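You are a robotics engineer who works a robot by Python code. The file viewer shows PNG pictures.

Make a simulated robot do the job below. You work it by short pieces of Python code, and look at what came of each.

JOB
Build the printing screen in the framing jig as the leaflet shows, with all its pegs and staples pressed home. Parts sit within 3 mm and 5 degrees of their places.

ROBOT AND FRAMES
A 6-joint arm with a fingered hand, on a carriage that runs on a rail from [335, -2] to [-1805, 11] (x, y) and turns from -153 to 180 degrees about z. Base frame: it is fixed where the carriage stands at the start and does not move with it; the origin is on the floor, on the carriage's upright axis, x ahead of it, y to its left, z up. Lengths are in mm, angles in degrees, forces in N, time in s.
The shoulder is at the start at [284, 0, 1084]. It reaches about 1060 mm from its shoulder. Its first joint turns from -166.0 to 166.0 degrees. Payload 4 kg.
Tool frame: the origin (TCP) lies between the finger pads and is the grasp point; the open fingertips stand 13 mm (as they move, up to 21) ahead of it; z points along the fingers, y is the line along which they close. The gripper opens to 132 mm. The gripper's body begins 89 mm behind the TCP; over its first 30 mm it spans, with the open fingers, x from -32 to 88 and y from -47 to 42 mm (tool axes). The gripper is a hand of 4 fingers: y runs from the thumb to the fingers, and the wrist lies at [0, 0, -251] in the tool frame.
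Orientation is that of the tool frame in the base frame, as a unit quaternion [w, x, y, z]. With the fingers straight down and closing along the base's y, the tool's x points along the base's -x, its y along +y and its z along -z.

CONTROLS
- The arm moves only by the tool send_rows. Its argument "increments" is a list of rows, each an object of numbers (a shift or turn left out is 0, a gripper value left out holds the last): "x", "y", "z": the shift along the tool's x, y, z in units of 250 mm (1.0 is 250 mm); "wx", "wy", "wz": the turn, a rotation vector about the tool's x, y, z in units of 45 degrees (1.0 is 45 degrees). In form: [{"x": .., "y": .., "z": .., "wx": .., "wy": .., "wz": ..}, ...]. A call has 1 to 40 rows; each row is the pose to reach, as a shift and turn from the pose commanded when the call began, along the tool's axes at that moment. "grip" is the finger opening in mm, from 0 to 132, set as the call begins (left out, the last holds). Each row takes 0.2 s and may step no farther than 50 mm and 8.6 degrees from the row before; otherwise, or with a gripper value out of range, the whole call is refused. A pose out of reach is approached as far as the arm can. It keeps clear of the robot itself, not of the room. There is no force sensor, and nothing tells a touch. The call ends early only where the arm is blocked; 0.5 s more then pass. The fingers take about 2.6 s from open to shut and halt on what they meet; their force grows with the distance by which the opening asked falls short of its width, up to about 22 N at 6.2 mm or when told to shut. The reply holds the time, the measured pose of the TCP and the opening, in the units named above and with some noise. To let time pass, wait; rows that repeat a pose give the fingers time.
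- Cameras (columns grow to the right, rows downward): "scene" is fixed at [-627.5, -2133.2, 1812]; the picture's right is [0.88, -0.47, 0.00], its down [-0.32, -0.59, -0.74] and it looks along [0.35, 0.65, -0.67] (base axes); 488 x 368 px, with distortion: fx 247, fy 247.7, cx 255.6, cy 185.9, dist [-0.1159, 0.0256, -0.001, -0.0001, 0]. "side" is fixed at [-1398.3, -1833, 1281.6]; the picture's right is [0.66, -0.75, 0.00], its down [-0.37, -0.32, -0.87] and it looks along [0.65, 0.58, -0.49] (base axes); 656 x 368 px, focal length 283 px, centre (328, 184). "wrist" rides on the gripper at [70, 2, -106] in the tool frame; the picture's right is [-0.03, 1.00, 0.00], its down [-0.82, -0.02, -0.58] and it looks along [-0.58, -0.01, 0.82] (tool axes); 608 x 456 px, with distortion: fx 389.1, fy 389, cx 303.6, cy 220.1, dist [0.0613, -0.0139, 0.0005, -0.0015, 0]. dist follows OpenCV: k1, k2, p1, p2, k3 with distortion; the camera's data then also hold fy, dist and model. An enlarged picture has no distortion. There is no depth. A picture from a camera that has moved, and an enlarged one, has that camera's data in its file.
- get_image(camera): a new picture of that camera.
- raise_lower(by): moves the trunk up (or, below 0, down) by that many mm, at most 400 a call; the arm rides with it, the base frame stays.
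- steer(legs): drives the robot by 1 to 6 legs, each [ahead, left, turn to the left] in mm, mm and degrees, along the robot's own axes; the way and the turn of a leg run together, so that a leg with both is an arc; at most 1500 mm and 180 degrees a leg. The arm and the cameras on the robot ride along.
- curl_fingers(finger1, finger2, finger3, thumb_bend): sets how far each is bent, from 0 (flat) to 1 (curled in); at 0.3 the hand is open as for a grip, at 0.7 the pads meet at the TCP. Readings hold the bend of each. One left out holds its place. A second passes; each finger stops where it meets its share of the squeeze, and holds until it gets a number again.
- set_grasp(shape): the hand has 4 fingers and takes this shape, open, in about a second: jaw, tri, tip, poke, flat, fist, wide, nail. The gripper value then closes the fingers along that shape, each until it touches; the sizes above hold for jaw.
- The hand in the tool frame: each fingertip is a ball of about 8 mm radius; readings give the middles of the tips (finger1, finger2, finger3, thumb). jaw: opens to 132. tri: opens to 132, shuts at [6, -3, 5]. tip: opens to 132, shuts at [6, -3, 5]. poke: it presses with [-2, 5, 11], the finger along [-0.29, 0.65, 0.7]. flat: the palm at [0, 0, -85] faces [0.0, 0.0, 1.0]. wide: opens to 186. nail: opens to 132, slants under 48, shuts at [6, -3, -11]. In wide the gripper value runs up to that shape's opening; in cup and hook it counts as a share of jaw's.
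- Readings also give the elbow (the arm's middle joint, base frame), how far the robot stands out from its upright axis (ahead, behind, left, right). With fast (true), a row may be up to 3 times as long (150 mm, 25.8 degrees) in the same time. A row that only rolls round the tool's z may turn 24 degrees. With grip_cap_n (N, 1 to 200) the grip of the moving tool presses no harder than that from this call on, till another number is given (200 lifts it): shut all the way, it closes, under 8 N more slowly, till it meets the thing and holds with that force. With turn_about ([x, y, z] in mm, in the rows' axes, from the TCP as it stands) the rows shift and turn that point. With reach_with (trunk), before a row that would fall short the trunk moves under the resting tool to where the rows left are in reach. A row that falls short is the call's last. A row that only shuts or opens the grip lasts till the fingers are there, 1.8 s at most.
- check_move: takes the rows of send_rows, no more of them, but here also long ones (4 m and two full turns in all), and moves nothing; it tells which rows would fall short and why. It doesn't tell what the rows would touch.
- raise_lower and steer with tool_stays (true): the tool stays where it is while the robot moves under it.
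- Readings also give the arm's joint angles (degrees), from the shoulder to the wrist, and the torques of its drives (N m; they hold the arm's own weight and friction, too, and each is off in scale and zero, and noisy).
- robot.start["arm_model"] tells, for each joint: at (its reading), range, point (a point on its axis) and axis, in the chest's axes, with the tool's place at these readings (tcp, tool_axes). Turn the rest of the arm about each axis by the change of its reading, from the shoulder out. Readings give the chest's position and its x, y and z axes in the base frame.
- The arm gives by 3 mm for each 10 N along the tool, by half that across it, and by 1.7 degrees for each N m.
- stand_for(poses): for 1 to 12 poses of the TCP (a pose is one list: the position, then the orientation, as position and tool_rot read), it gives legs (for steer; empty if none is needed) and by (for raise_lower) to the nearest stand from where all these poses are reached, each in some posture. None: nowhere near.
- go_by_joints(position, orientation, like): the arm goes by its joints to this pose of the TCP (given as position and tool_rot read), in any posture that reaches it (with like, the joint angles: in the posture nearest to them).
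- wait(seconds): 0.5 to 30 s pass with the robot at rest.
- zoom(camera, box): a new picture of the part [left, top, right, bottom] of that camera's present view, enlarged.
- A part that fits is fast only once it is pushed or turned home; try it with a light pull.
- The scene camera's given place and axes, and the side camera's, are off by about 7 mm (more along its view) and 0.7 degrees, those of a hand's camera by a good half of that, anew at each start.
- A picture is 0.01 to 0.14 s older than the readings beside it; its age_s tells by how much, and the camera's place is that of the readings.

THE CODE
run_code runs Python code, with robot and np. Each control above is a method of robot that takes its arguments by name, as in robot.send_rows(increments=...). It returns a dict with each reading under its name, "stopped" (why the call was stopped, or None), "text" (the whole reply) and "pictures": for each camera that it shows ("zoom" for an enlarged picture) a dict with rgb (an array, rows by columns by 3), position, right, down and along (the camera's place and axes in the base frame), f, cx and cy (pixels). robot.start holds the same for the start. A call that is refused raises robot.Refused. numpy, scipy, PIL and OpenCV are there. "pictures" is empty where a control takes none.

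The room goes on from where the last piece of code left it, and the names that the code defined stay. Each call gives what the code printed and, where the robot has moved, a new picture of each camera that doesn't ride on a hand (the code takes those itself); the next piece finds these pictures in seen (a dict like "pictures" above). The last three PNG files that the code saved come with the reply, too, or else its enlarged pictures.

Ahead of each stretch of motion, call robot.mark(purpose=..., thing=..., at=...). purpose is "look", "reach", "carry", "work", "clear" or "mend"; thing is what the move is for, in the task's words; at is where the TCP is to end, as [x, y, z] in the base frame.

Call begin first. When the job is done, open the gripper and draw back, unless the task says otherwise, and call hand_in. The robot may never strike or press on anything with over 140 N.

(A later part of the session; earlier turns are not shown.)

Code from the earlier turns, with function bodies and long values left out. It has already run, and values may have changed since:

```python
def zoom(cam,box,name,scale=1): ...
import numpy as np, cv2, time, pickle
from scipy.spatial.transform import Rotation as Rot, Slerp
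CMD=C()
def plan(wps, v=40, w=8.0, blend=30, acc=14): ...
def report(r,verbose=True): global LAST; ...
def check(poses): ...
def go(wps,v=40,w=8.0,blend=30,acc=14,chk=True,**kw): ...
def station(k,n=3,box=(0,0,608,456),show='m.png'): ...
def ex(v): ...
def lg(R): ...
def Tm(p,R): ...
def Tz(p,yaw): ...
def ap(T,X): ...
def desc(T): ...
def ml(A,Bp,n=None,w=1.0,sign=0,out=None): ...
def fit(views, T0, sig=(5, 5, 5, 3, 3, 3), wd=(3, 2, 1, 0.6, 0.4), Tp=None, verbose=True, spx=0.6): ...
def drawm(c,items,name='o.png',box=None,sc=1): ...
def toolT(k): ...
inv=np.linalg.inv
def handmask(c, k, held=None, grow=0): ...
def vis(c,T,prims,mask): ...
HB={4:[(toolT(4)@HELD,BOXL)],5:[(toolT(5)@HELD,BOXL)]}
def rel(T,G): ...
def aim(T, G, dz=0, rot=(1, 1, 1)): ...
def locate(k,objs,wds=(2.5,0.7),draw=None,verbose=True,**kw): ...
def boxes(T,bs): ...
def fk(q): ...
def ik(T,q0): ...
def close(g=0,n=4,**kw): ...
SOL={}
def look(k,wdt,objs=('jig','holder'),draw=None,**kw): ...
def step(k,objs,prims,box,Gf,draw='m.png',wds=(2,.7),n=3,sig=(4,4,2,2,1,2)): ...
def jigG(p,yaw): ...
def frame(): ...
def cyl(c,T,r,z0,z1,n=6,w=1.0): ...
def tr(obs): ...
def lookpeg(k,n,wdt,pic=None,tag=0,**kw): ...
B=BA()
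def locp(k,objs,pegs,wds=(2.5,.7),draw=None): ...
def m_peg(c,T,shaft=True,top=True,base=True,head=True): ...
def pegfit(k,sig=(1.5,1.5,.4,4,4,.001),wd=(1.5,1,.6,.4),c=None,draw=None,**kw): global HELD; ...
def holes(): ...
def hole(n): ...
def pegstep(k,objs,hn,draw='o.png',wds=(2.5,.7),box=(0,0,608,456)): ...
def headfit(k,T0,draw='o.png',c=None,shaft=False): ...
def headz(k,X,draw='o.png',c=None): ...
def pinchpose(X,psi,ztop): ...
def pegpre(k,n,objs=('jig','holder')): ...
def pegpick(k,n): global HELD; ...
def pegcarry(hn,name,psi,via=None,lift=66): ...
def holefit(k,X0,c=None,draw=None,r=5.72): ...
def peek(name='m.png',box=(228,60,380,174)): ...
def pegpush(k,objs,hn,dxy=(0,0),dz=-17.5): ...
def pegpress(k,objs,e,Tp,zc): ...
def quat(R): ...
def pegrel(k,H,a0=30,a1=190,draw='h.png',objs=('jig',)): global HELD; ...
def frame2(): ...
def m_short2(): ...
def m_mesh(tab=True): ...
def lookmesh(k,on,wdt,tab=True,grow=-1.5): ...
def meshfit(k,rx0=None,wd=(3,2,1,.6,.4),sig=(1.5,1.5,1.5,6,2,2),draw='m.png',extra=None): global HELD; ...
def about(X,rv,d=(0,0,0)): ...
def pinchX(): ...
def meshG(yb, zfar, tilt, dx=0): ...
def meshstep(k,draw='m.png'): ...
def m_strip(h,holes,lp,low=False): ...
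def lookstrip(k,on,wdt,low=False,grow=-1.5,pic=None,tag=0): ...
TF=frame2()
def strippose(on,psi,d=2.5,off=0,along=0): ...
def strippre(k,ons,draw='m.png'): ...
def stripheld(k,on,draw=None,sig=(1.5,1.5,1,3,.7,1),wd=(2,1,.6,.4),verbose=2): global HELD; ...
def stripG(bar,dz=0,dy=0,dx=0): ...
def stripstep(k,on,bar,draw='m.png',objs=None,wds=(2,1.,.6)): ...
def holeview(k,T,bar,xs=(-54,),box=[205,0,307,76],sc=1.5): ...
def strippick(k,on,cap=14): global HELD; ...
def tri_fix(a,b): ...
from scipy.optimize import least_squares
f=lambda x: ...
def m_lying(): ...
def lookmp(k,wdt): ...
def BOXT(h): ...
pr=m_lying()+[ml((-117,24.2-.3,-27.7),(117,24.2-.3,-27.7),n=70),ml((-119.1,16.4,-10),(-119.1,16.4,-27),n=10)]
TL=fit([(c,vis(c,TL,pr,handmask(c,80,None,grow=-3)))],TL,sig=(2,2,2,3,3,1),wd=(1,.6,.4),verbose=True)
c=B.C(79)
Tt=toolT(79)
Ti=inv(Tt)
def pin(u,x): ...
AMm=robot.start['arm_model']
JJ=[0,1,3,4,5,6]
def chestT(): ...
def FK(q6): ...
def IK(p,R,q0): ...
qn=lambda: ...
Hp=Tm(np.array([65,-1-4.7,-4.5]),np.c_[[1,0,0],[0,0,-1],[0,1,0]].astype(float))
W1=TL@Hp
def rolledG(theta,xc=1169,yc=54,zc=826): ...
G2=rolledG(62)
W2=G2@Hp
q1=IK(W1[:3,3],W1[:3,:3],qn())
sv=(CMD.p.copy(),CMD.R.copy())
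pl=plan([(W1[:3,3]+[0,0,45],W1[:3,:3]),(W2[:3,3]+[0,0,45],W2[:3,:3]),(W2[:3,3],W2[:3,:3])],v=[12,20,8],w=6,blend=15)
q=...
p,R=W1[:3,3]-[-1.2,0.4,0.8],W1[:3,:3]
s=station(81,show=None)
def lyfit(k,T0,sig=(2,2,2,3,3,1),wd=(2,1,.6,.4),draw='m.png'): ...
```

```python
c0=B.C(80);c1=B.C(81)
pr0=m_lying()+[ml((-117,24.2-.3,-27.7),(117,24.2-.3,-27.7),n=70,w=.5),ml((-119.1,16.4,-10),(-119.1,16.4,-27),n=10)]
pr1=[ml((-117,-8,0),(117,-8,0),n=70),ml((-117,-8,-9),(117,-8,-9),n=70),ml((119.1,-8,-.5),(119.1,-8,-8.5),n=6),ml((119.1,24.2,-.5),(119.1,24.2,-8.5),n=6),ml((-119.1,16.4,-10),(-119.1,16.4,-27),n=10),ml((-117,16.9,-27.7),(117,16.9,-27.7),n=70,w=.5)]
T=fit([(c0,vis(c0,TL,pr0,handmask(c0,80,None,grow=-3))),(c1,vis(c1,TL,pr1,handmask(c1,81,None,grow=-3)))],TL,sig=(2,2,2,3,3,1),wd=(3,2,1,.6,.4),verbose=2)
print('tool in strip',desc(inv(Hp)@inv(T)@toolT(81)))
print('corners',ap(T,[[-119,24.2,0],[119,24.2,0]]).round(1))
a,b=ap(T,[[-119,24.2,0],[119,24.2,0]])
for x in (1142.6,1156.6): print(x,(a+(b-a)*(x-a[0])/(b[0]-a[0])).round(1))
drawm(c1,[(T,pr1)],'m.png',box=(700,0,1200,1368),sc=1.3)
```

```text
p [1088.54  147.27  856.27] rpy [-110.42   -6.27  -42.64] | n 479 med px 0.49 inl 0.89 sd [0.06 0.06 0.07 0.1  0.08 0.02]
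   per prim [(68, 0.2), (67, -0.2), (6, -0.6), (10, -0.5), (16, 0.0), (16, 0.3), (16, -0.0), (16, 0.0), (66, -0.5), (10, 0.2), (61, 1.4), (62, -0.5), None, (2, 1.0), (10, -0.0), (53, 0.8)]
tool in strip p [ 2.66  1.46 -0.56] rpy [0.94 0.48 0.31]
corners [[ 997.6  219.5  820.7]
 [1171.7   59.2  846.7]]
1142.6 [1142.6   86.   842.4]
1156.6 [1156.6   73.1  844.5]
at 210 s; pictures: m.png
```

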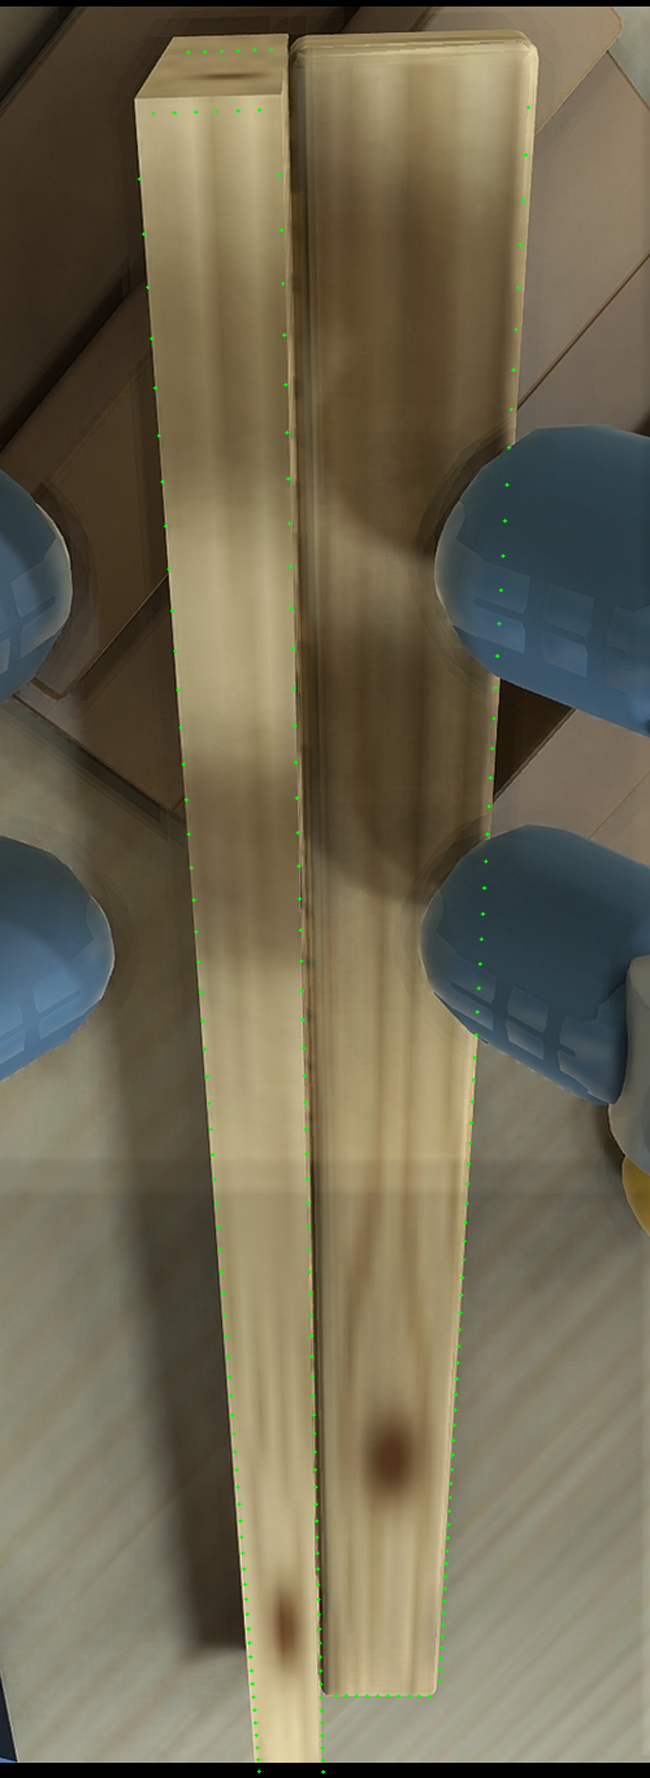

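```python
T81=lyfit(81,TL,sig=(1,1,.3,1,.1,.5),draw=None)
print('from TL',desc(inv(Hp)@inv(TL)@toolT(81)))
HELD=inv(toolT(81))@T81
r=close(0,n=4,grip_cap_n=200)
r=go([(CMD.p+[0,0,28],CMD.R)],v=8)
s=station(82,show=None);B.add_station(82,s);HB[82]=boxes(toolT(82)@HELD,BOXT(119))
locate(82,('jig','L1p','S2p','holder'),wds=(3,1.5,.7),draw=None,verbose=False);B.show([82])
T=lyfit(82,toolT(82)@HELD,sig=(1,1,.5,3,2,1.5),wd=(3,2,1,.6,.4))
```

```text
p [1134.27  100.37  867.09] rpy [-109.96   -6.73  -42.68] | n 203 med px 0.16 inl 0.85 sd [0.04 0.04 0.16 0.07 0.07 0.02]
   per prim [(62, 0.1), (62, -1.5), (6, 0.6), (53, -0.0), (10, 0.1), (10, -0.5)]
tool in strip p [1.5  1.37 1.59] rpy [0.48 0.06 0.11]
from TL p [1.56 0.49 1.45] rpy [0.37 0.13 0.14]
t 212.1 cmd [1135.7  101.2  871.8] yaw 134.93 | dp [-1.  -0.6 -0.3] dr [ 0.11 -0.35 -0.06] | w 5.6 stopped None chest [456.3, 192.4, 1085.1] 
   tips [[17.9, 9.8, 4.2], [-18.3, 7.6, 5.3], [-18.1, -10.4, 4.7], [17.9, -10.3, 4.0]] 
   q [44.1, 57.4, 0.0, 65.8, -20.6, 66.7, 142.9] tau [-0.76, -29.99, -0.06, -8.19, -0.4, 0.37, 0.08]
t 213.4 cmd [1135.7  101.2  899.8] yaw 134.93 | dp [-1.9  0.9  2. ] dr [-0.04 -0.41 -0.04] | w 5.6 stopped None chest [456.3, 192.4, 1085.1] 
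   tips [[17.9, 9.8, 4.2], [-18.3, 7.6, 5.3], [-18.1, -10.4, 4.7], [17.9, -10.3, 4.0]] 
   q [44.1, 55.0, 0.0, 65.7, -20.3, 69.0, 142.0] tau [-0.82, -29.31, 0.0, -8.57, -0.38, 0.42, 0.07]
cam in cmd tool [  68.05    5.34 -109.22] [0.33 0.21 0.11]
82 -rep [ 0.06 -0.32 -1.08] [-0.04 -0.02  0.02] -read [-0.6  -1.59  0.36]  tool-cmd [-2.48 -0.73  2.39] [ 0.05 -0.41  0.03]
p [1132.05  100.9   897.88] rpy [-108.12   -7.28  -43.45] | n 173 med px 0.09 inl 0.99 sd [0.06 0.06 0.21 0.08 0.1  0.03]
   per prim [(49, 0.1), (50, -0.1), (6, 0.1), (48, 0.0), (10, 0.0), (10, -0.1)]
tool in strip p [1.64 0.79 1.64] rpy [-1.31 -0.1  -0.84]
at 213 s; pictures: scene, side, m.png
```

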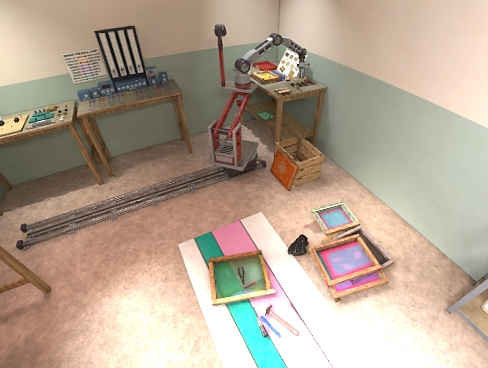

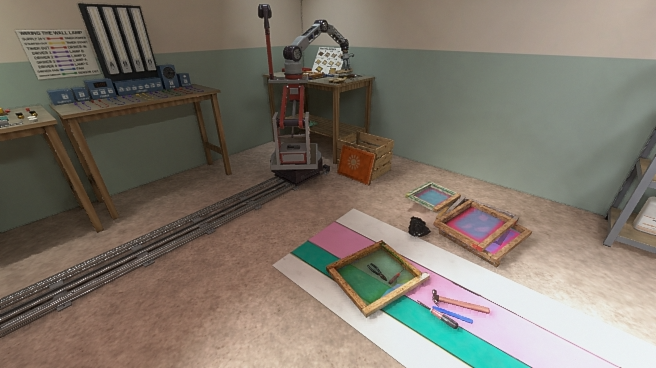

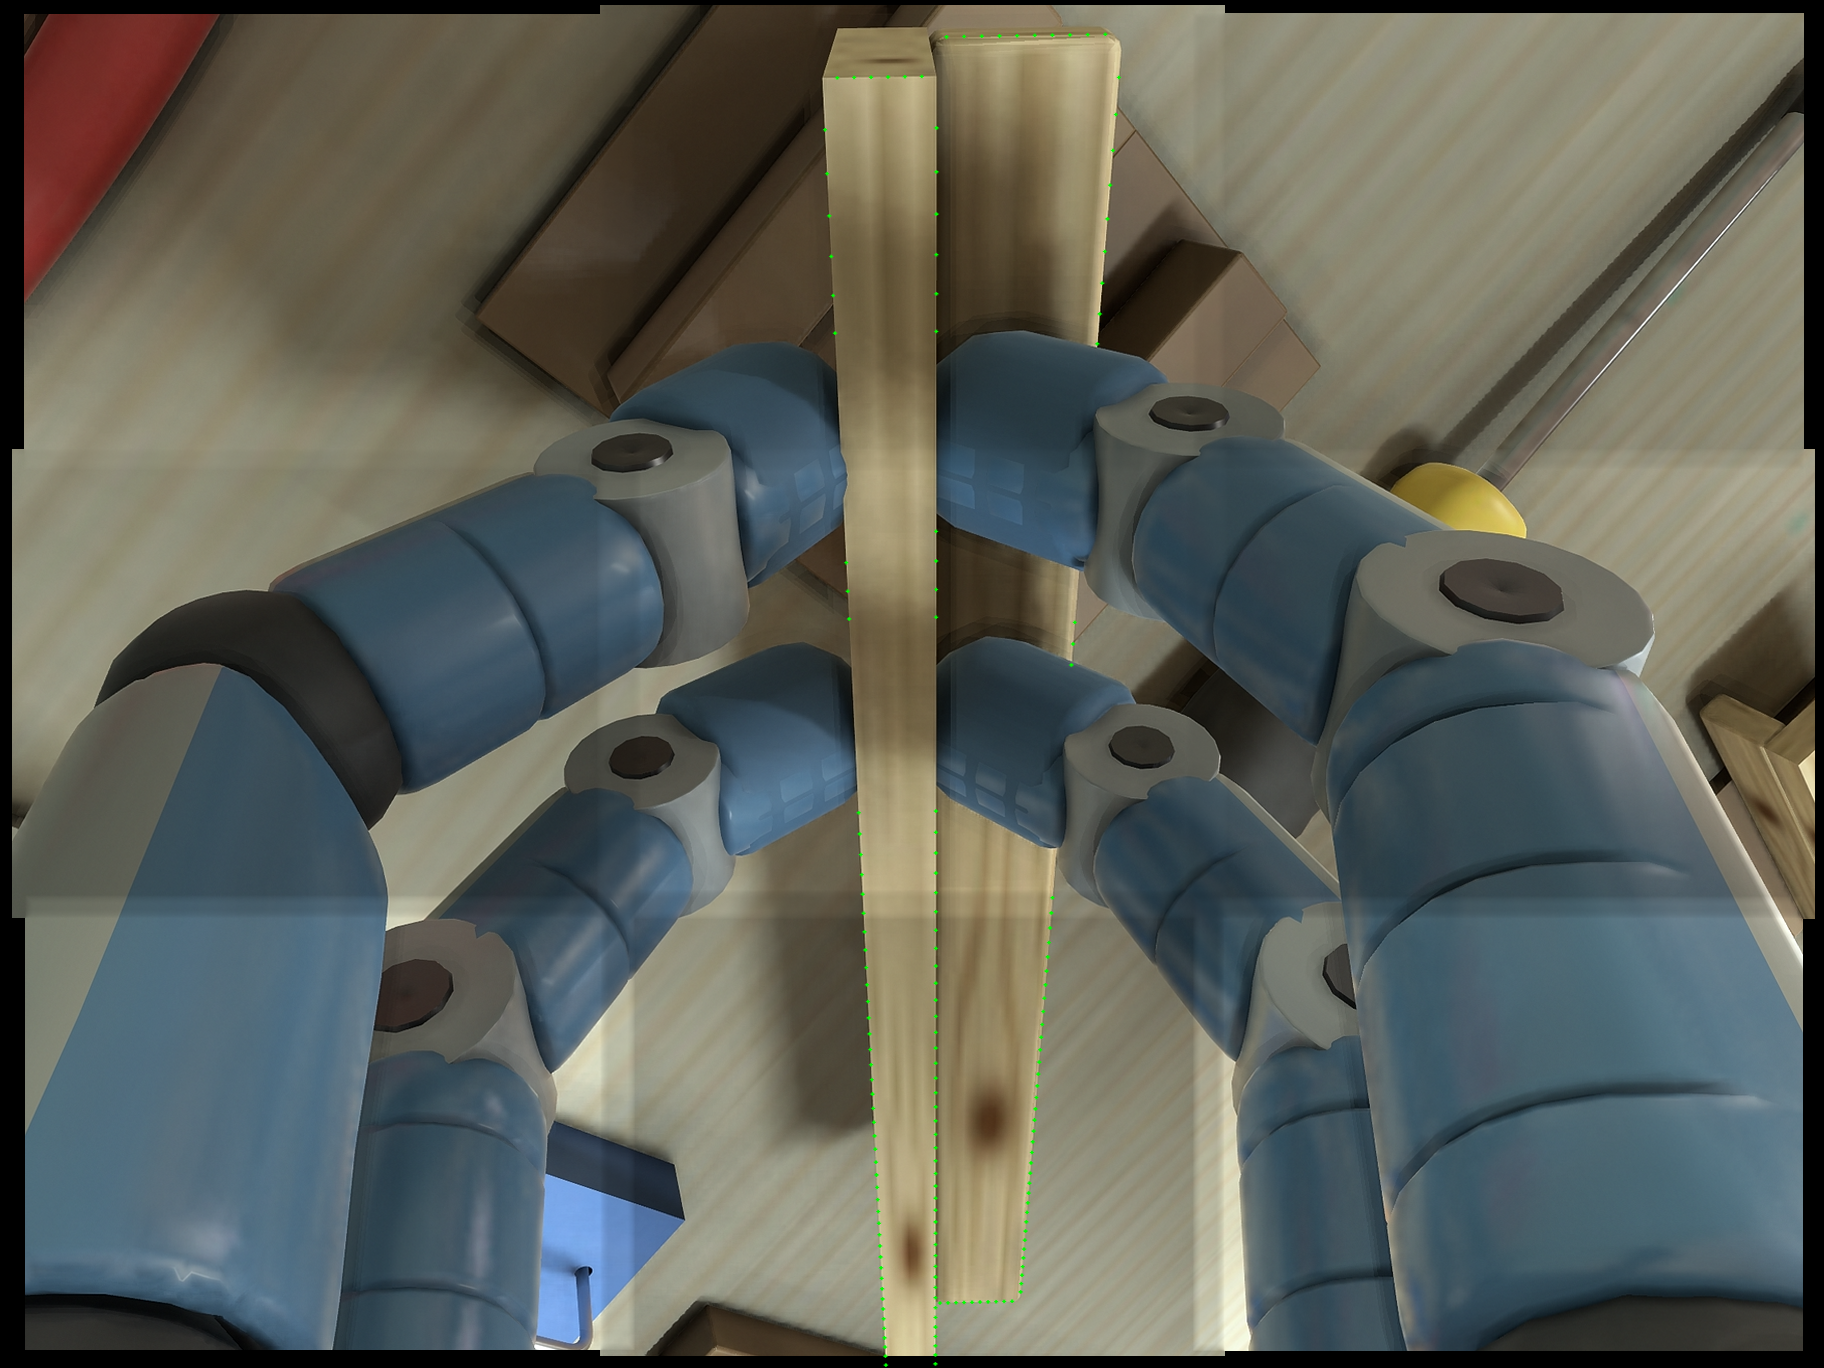

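```python
HELD=inv(toolT(82))@T
def rolledG(theta,xc=1169,yc=54,zc=826,yaw=-89.2):
    Rn=Tz([0,0,0],yaw)[:3,:3]@ex(np.radians([theta-90,0,0]))
    return Tm(np.array([xc,yc,zc])-Rn@[0,24.2,-28],Rn)
G2=rolledG(62);W2=G2@inv(HELD);print(W2[:3,3],W2[:3,2])
wps=[(CMD.p+[0,0,18],CMD.R),(W2[:3,3]+[0,0,48],W2[:3,:3]),(W2[:3,3]+[0,0,20],W2[:3,:3])]
pl=plan(wps,v=[10,20,8],w=4,blend=15);print(len(pl))
q=qn();qs=[]
for p,R in pl: q=IK(p,R,q);qs.append(q)
qs=np.array(qs);print(np.abs(np.diff(qs,axis=0)).max(0).round(1),qs[-1].round(1))
e=np.array([[ap(Tm(p,R)@HELD,X) for X in ([-119,-8,0],[-119,24,-28],[-119,24,0],[119,24,-28])] for p,R in pl])
print(e[::3,2].round(0).tolist());print(e[:,:,2].min(),e[:,:,1].max())
print(check(pl))
```

```text
[1155.64  -12.84  859.32] [ 0.87  0.01 -0.49]
26
[ 1.2  1.9  3.  24.7  4.9 23.1] [ 66.7  48.6 109.2 146.8  41.1  12.9]
[[1002.0, 223.0, 857.0], [1021.0, 222.0, 857.0], [1046.0, 221.0, 850.0], [1072.0, 218.0, 849.0], [1098.0, 213.0, 852.0], [1124.0, 205.0, 860.0], [1149.0, 194.0, 873.0], [1171.0, 181.0, 889.0], [1180.0, 173.0, 878.0]]
840.3943101158217 232.6647002722134
every row is in reach
fingertips at the last pose, as now bent (base frame): [[1154.0, -31.0, 871.0], [1154.0, 5.0, 871.0], [1163.0, 6.0, 887.0], [1163.0, -30.0, 888.0]]
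at 213 s; pictures: scene, side
```

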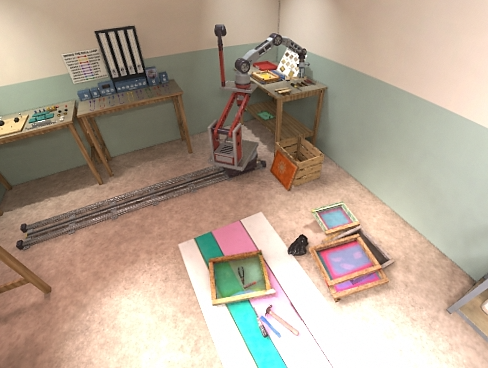

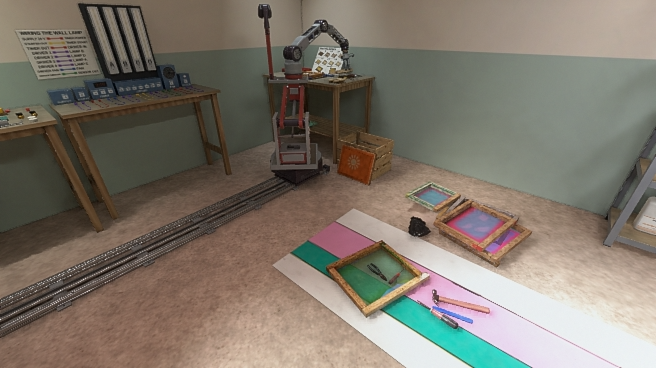

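```python
def midW(f,dz):
    th=-18+f*80;yw=-43.45+f*(-89.2+43.45);Rn=Tz([0,0,0],yw)[:3,:3]@ex(np.radians([0,-7.3*max(0,1-3*f),0]))@ex(np.radians([th-90,0,0]))
    R=Rn@HELD[:3,:3].T;return ((CMD.p+[0,0,16])*(1-f)+(W2[:3,3]+[0,0,42])*f+[0,0,dz],R)
wps=[(CMD.p+[0,0,10],CMD.R)]+[midW(f,0) for f in (.17,.33,.5,.67,.83,1)]+[(W2[:3,3]+[0,0,20],W2[:3,:3])]
pl=plan(wps,v=[10]+[20]*6+[8],w=4,blend=8);print(len(pl))
q=qn();qs=[]
for p,R in pl: q=IK(p,R,q);qs.append(q)
qs=np.array(qs);print(np.abs(np.diff(qs,axis=0)).max(0).round(1),qs[-1].round(1),np.abs(qs[:,4]).min())
e=np.array([[ap(Tm(p,R)@HELD,X) for X in ([-119,-8,0],[-119,24,-28],[-119,24,0],[119,24,-28])] for p,R in pl])
print(e[::3,2].round(0).tolist());print(e[:-6,:,2].min(),e[:,:,1].max())
assert np.abs(np.diff(qs,axis=0)).max()<30 and e[:-6,:,2].min()>852 and qs[-1,3]>0
robot.mark(purpose='mend',thing='second long strip',at=list(W2[:3,3].round(1)))
r=go(wps,v=[10]+[20]*6+[8],w=4,blend=8)
s=station(83,show=None);B.add_station(83,s)
T=lyfit(83,toolT(83)@HELD,sig=(1,1,.5,3,2,1.5),wd=(3,2,1,.6,.4))
print(rel(T,G2));print('C',ap(T,[[-60,24.2,-28],[0,24.2,-28],[60,24.2,-28]]).round(1))
pz2=zoom('scene',[270,66,315,96],'b.png',scale=2.5)
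```

```text
27
[ 1.5  1.6  2.6 15.   4.3 13.7] [ 66.7  48.6 109.2 146.8  41.1  12.9] 21.368617953438157
[[1002.0, 223.0, 857.0], [1021.0, 226.0, 869.0], [1041.0, 227.0, 878.0], [1063.0, 225.0, 883.0], [1087.0, 220.0, 884.0], [1111.0, 212.0, 885.0], [1135.0, 201.0, 887.0], [1159.0, 187.0, 890.0], [1180.0, 173.0, 885.0]]
856.8399126044153 232.65386462054255
t 219.2 cmd [1155.6  -12.8  879.3] yaw 92.51 | dp [-1.1  0.   1.9] dr [ 0.04 -0.12 -0.16] | w 6.0 stopped None chest [456.4, 192.4, 1085.1] 
   tips [[18.6, 9.0, 3.6], [-18.3, 7.6, 5.3], [-18.1, -10.4, 4.7], [17.9, -10.3, 4.0]] 
   q [66.8, 48.2, 0.0, 109.5, 146.8, 41.1, 13.1] tau [-0.48, -25.36, 0.09, -5.83, 0.07, 1.16, 0.15]
cam in cmd tool [  71.48    1.01 -109.7 ] [-0.    0.06  0.24]
p [1157.    -12.74  880.61] rpy [-28.13  -0.38 -89.41] | n 174 med px 0.08 inl 0.99 sd [0.2  0.04 0.12 0.03 0.12 0.05]
   per prim [(49, 0.1), (50, -0.1), (6, 0.1), (49, -0.0), (10, 0.0), (10, -0.1)]
tool in strip p [2.   0.92 1.72] rpy [-1.17 -0.4  -0.36]
off [-2.32 -1.58 22.06] deg [-0.38  0.13 -0.21]
C [[1166.   112.1  847.6]
 [1166.6   52.1  848. ]
 [1167.2   -7.8  848.4]]
at 219 s; pictures: scene, side, m.png, b.png
```

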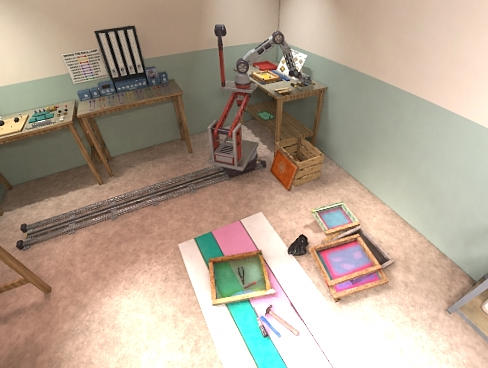

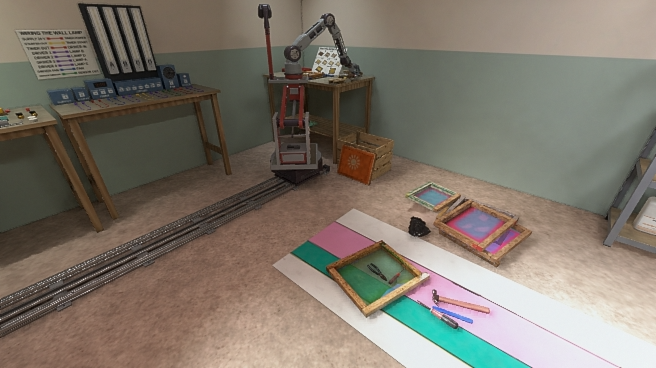

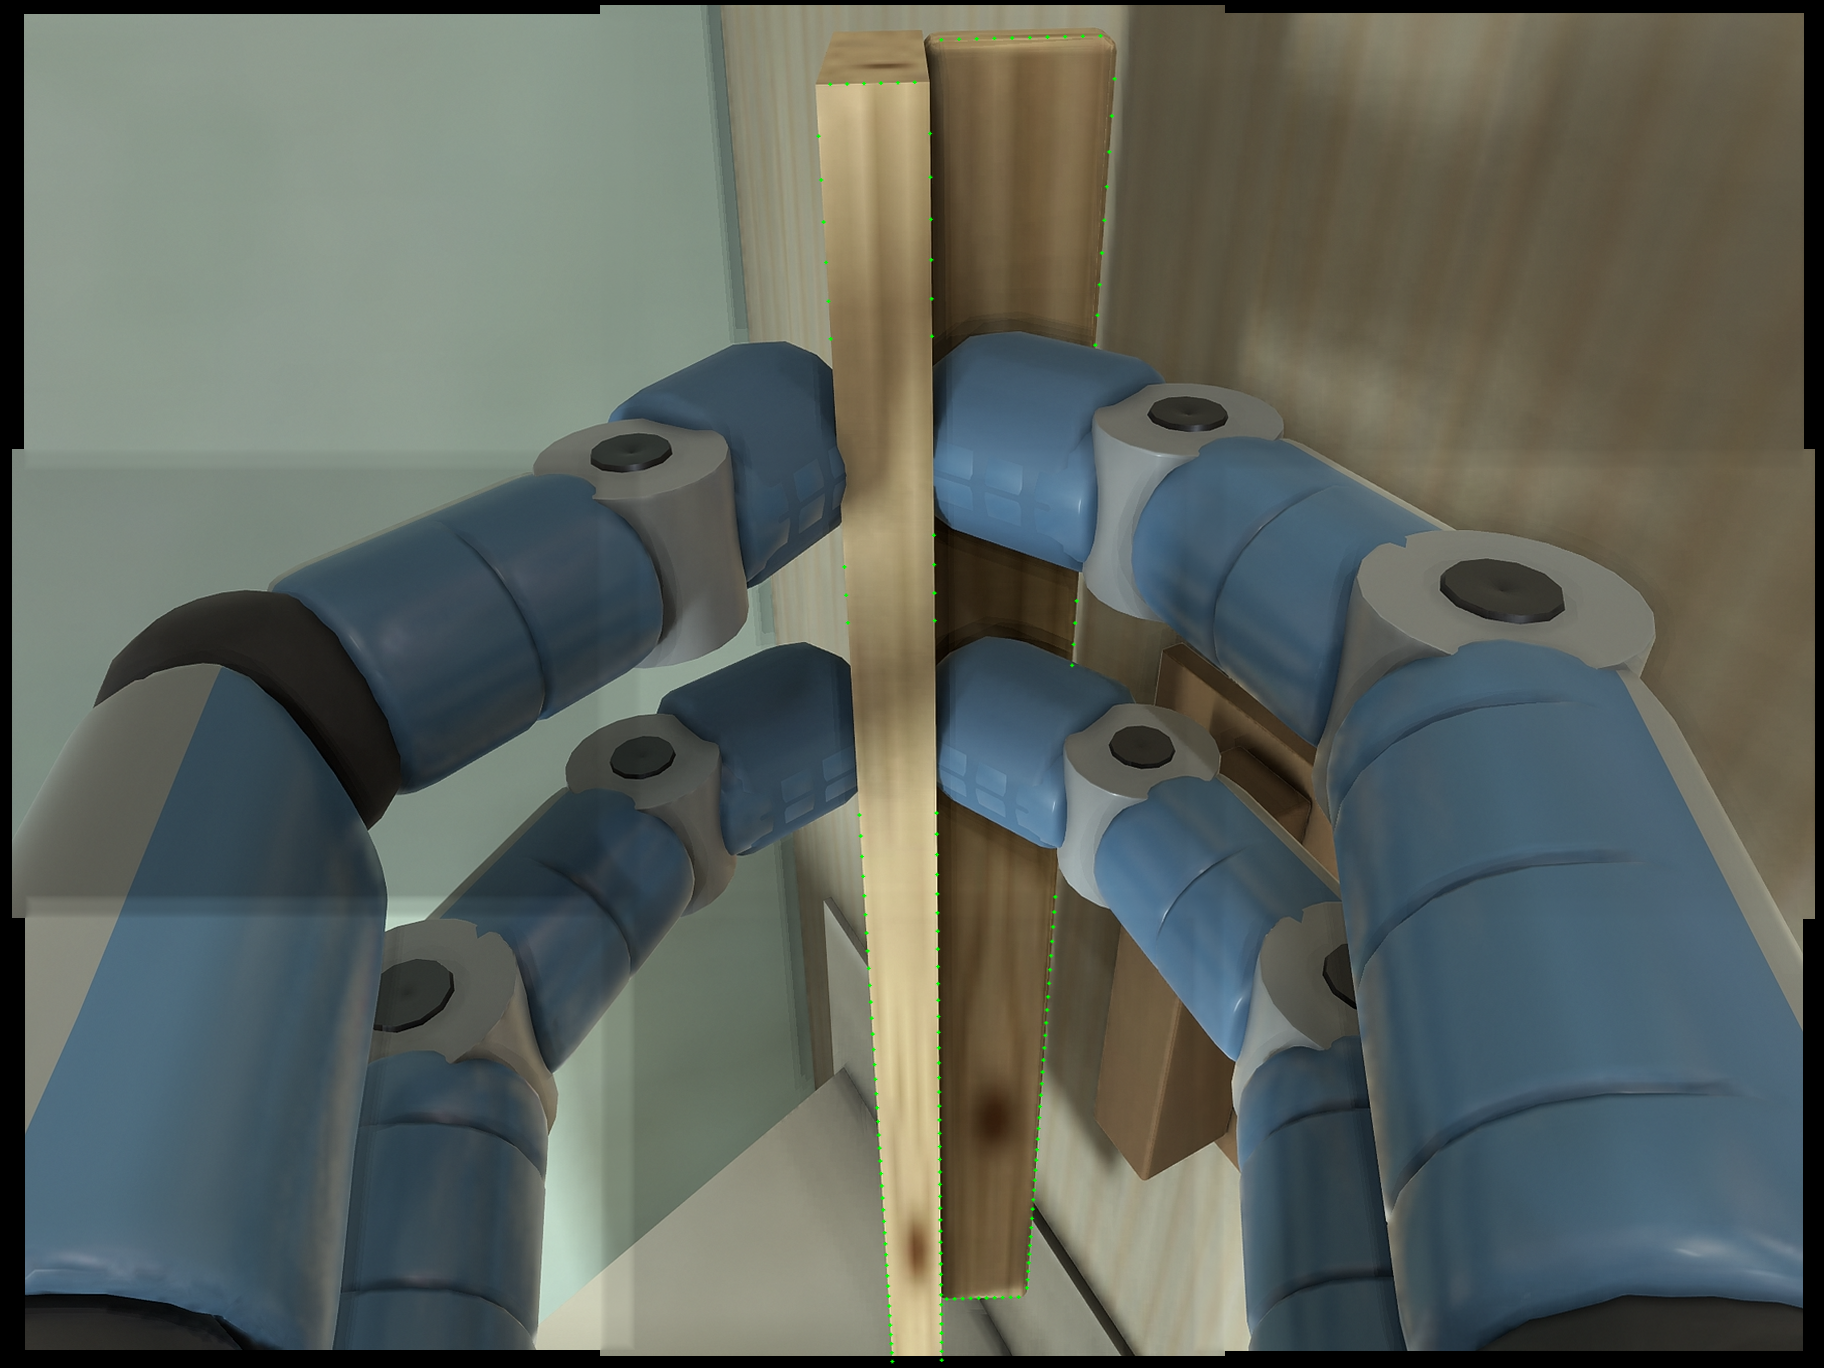

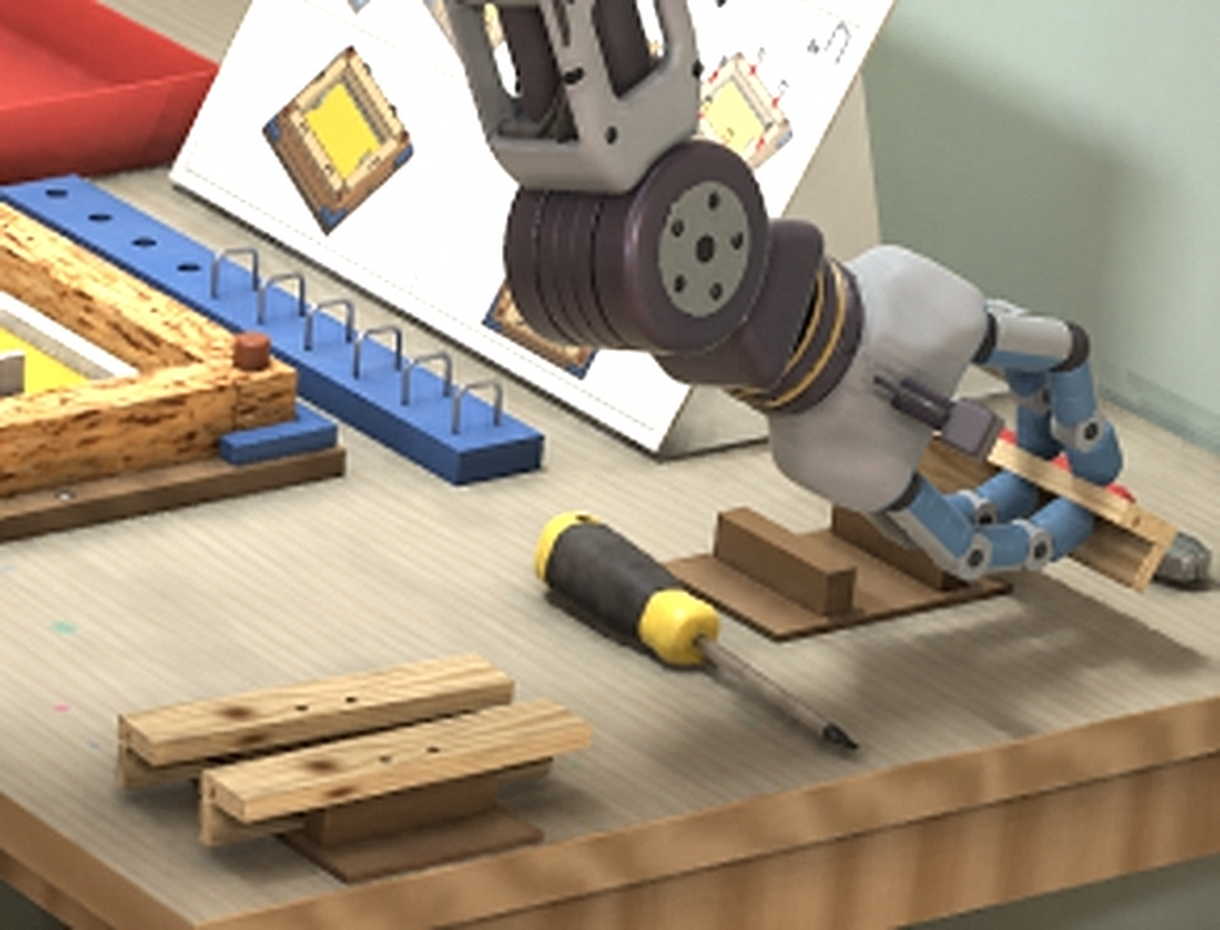

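```python
c=B.C(83);print(c.proj(np.array([[1156.6,107,845],[1142.6,107,845],[1175.6,22.3,826]])).round(0))
HELD=inv(toolT(83))@T
G3=rolledG(65.5,xc=1170.3,yc=53,zc=826.2,yaw=-89.4)
p3,R3=aim(T,G3);print(p3,R3[:,2])
r=go([(p3+[0,0,9],R3),(p3,R3),(p3+[-3.2,0,-1.5],R3)],v=[6,4,2],w=2,blend=2)
s=station(84,show=None);B.add_station(84,s)
T0=toolT(84)@HELD@Tz([0,0.7,-5],0)@Tm([0,0,0],ex(np.radians([4,0,0])))@Tz([0,-0.7,5],0)
T=lyfit(84,T0,sig=(1,1,1,5,3,1.5),wd=(4,3,2,1,.6,.4))
print('C',ap(T,[[-60,24.2,-28],[0,24.2,-28],[60,24.2,-28]]).round(1))
pz2=zoom('scene',[283,72,313,92],'b.png',scale=2.5)
```

```text
[[1077. 1112.]
 [1125. 1175.]
 [1144.  647.]]
[1157.43  -12.21  856.24] [ 0.9   0.02 -0.43]
t 221.0 cmd [1154.2  -12.2  854.7] yaw 92.01 | dp [-0.5  2.1  1.1] dr [ 0.07 -0.31 -0.21] | w 6.0 stopped None chest [456.3, 192.4, 1085.2] 
   tips [[18.6, 9.0, 3.6], [-18.3, 7.6, 5.3], [-18.1, -10.4, 4.7], [17.9, -10.3, 4.0]] 
   q [67.1, 52.6, 0.0, 109.4, 149.6, 48.6, 9.6] tau [-0.42, -24.46, 0.08, -4.4, 0.03, 0.93, 0.06]
cam in cmd tool [  69.03    0.71 -107.94] [0.14 0.11 0.05]
p [1157.22   -9.71  855.74] rpy [-23.71   0.12 -89.42] | n 173 med px 0.14 inl 0.98 sd [0.22 0.05 0.11 0.03 0.14 0.06]
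   per prim [(50, 0.1), (50, -0.1), (6, 0.2), (47, -0.2), (10, 0.1), (10, -0.2)]
tool in strip p [2.01 0.96 1.77] rpy [-1.82 -0.33 -0.67]
C [[1168.7  115.5  824.8]
 [1169.3   55.5  824.6]
 [1169.9   -4.5  824.5]]
at 221 s; pictures: scene, side, m.png, b.png
```

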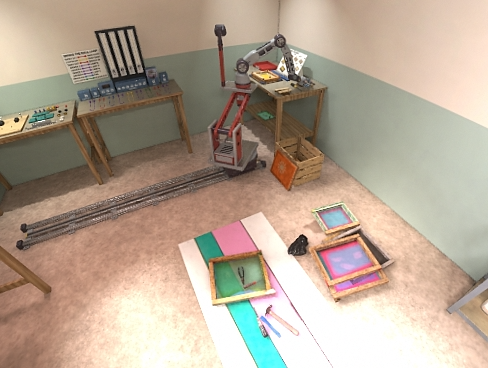

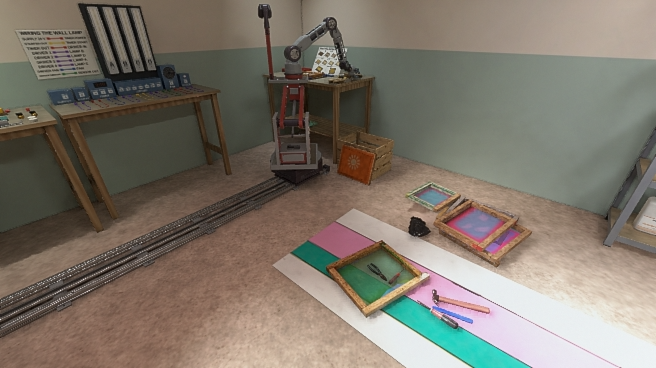

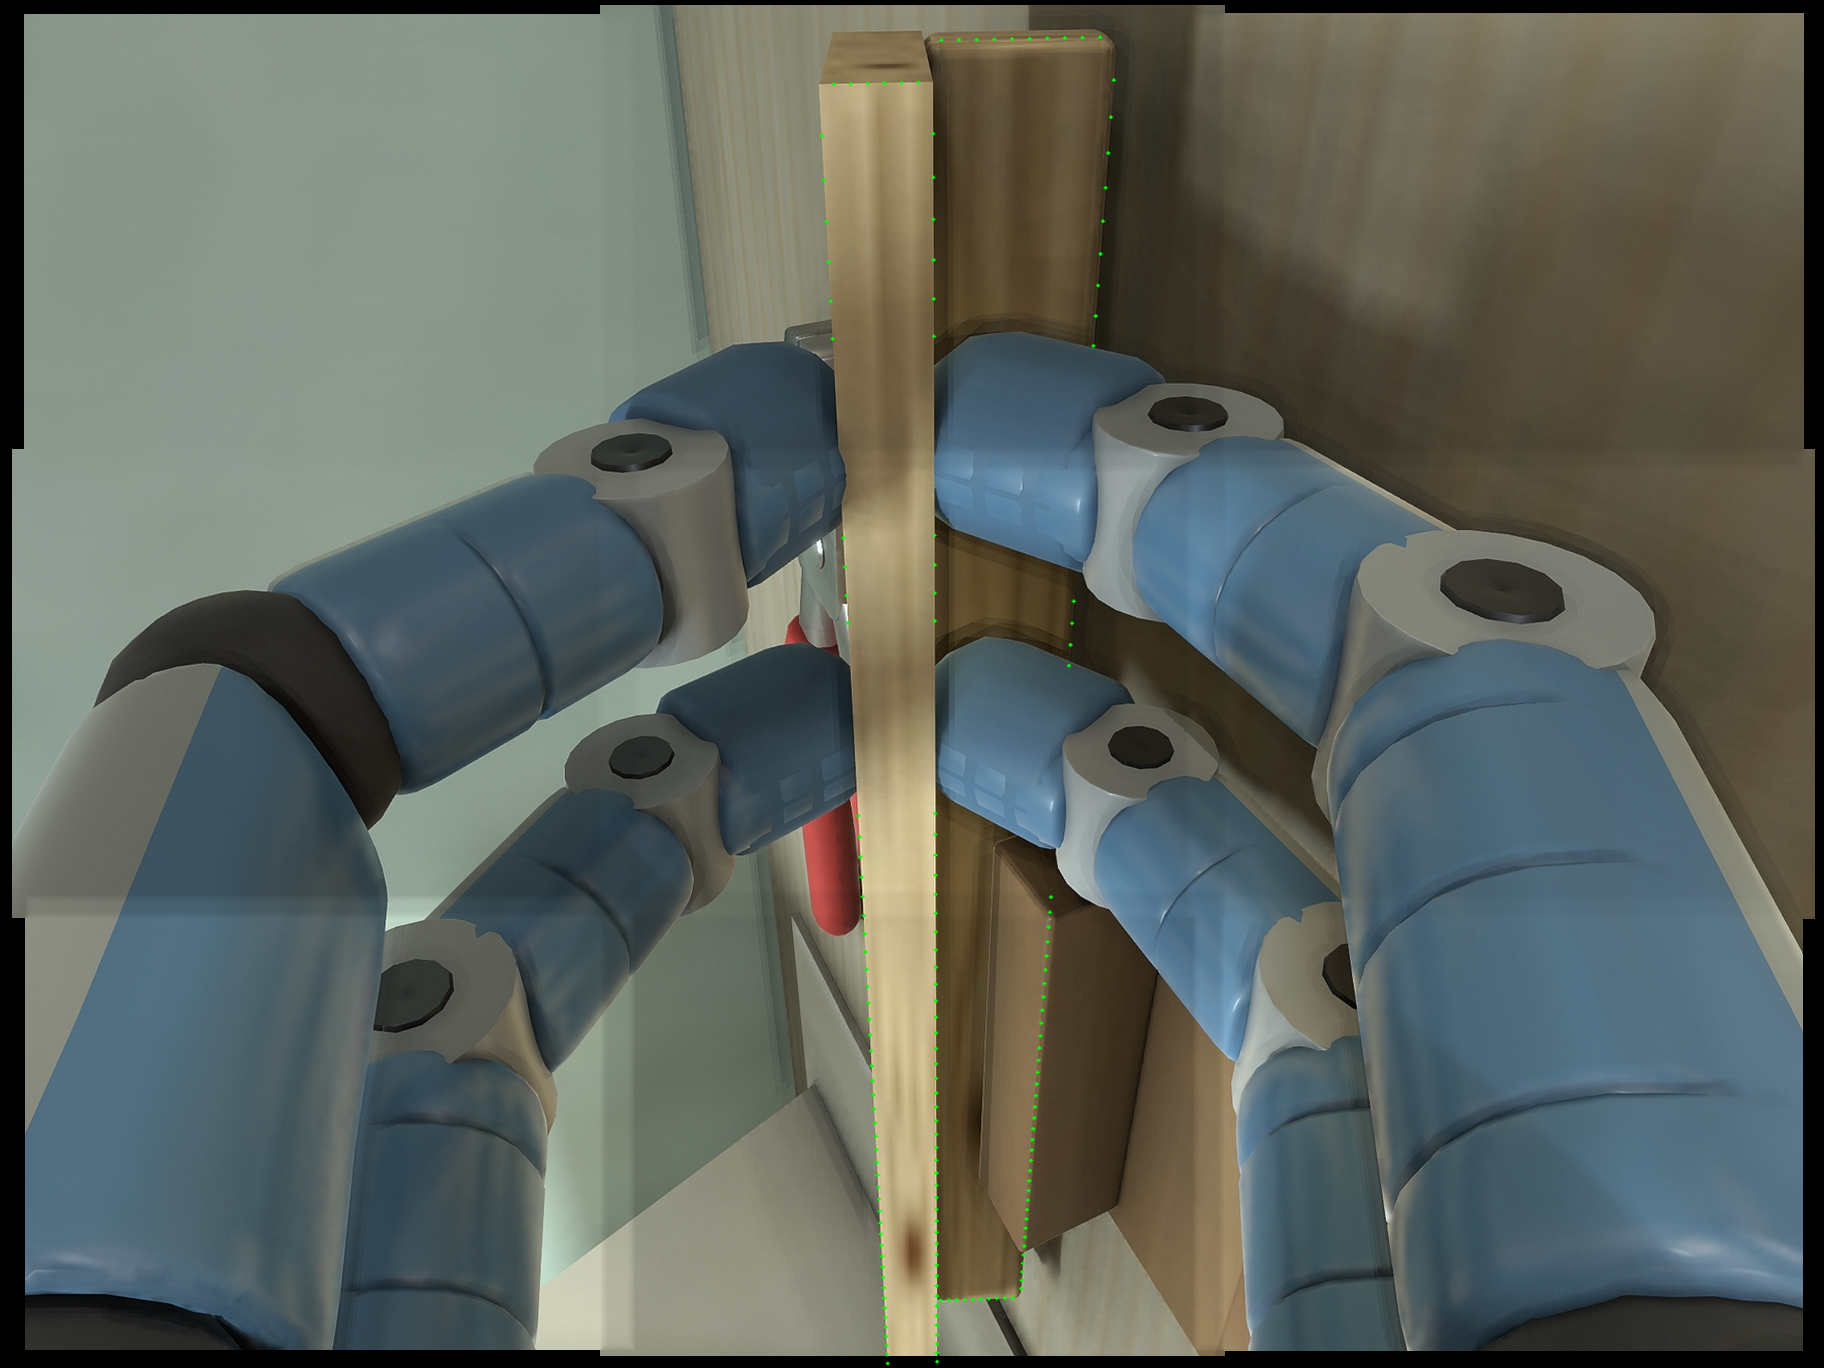

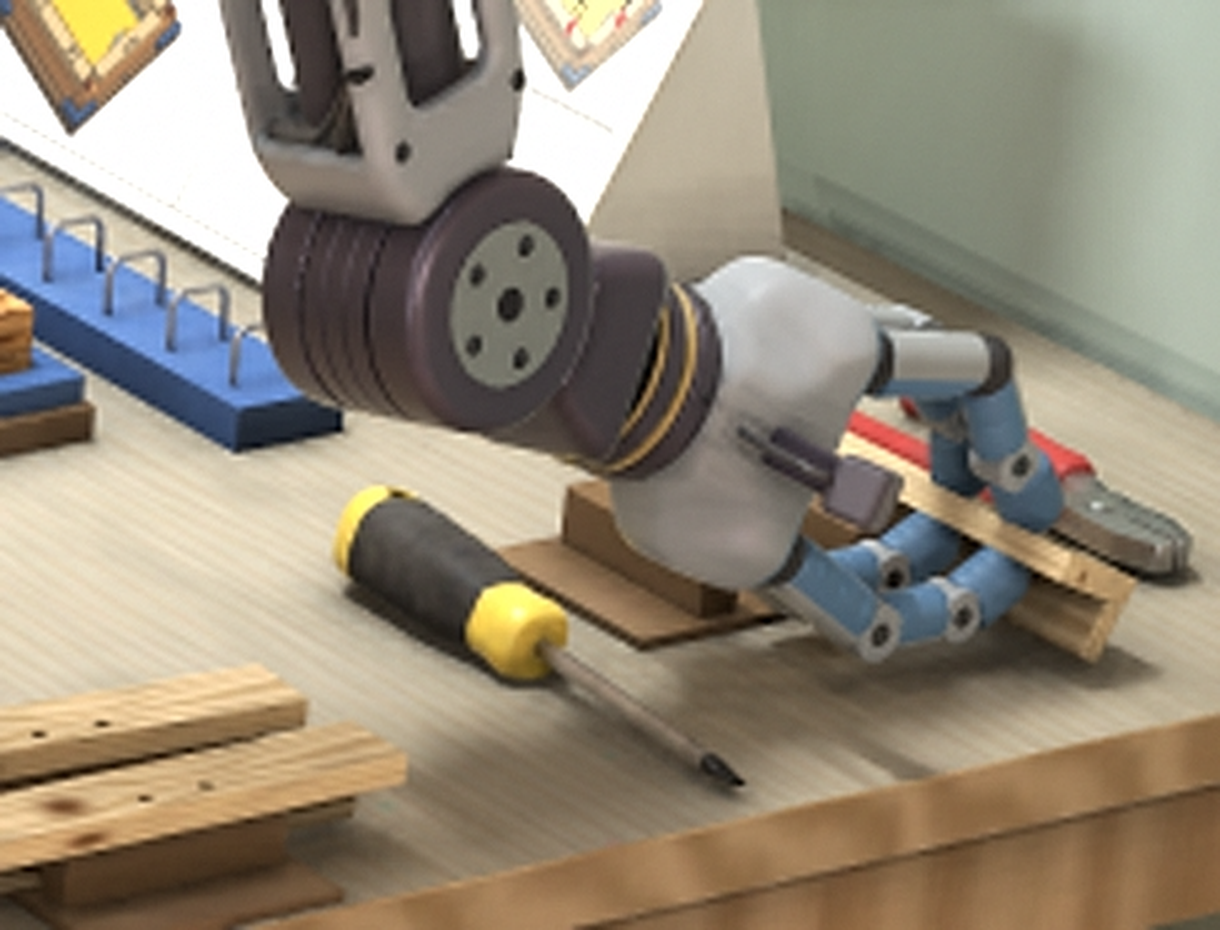

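```python
c=B.C(84)
Xs=np.array([[1156.4,28.3,844.8],[1142.5,28.3,844.8],[1156.6,106.6,844.8],[1142.8,106.8,844.8],[1142.6,107,826]]);Us=np.array([(995,848),(1053,915),(979,1177),(1022,1251),(1119,1205)])
sol=least_squares(lambda d:(c.proj(Xs-d)-Us).ravel(),np.zeros(3));print('camera is off by',sol.x.round(2),sol.fun.round(1))
print('C',(ap(T,[[0,24.2,-28]])+sol.x).round(1),'TCP',toolT(84)[:3,3]+sol.x)
```

```text
camera is off by [ 2.96 -0.25  1.57] [ 0.7 -2.6 -2.6  2.7  2.2  0.7 -0.5 -0.2  1.1 -0.9]
C [[1172.2   55.2  826.2]] TCP [1156.22  -12.01  858.  ]
at 221 s; pictures: none, as the robot has not moved
```

```python
r=close(12,n=2,verbose=False)
r=close(20,n=3)
s=station(85,show='m.png');B.add_station(85,s)
pz2=zoom('scene',[283,72,313,92],'b.png',scale=2.5)
```

```text
t 223.5 cmd [1154.2  -12.2  854.7] yaw 92.01 | dp [-1.   0.7  2.3] dr [ 0.07 -0.17 -0.21] | w 19.8 stopped None chest [456.3, 192.4, 1085.1] 
   tips [[17.2, 18.1, 4.8], [-19.0, 18.5, 6.2], [-17.5, -17.9, 4.7], [17.7, -18.1, 4.9]] 
   q [67.1, 52.7, 0.0, 109.4, 149.6, 48.6, 9.6] tau [-0.98, -25.85, 0.27, -5.04, 0.12, 1.26, 0.07]
cam in cmd tool [  69.12    1.2  -107.81] [0.05 0.1  0.05]
at 224 s; pictures: scene, side, m.png, b.png
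```

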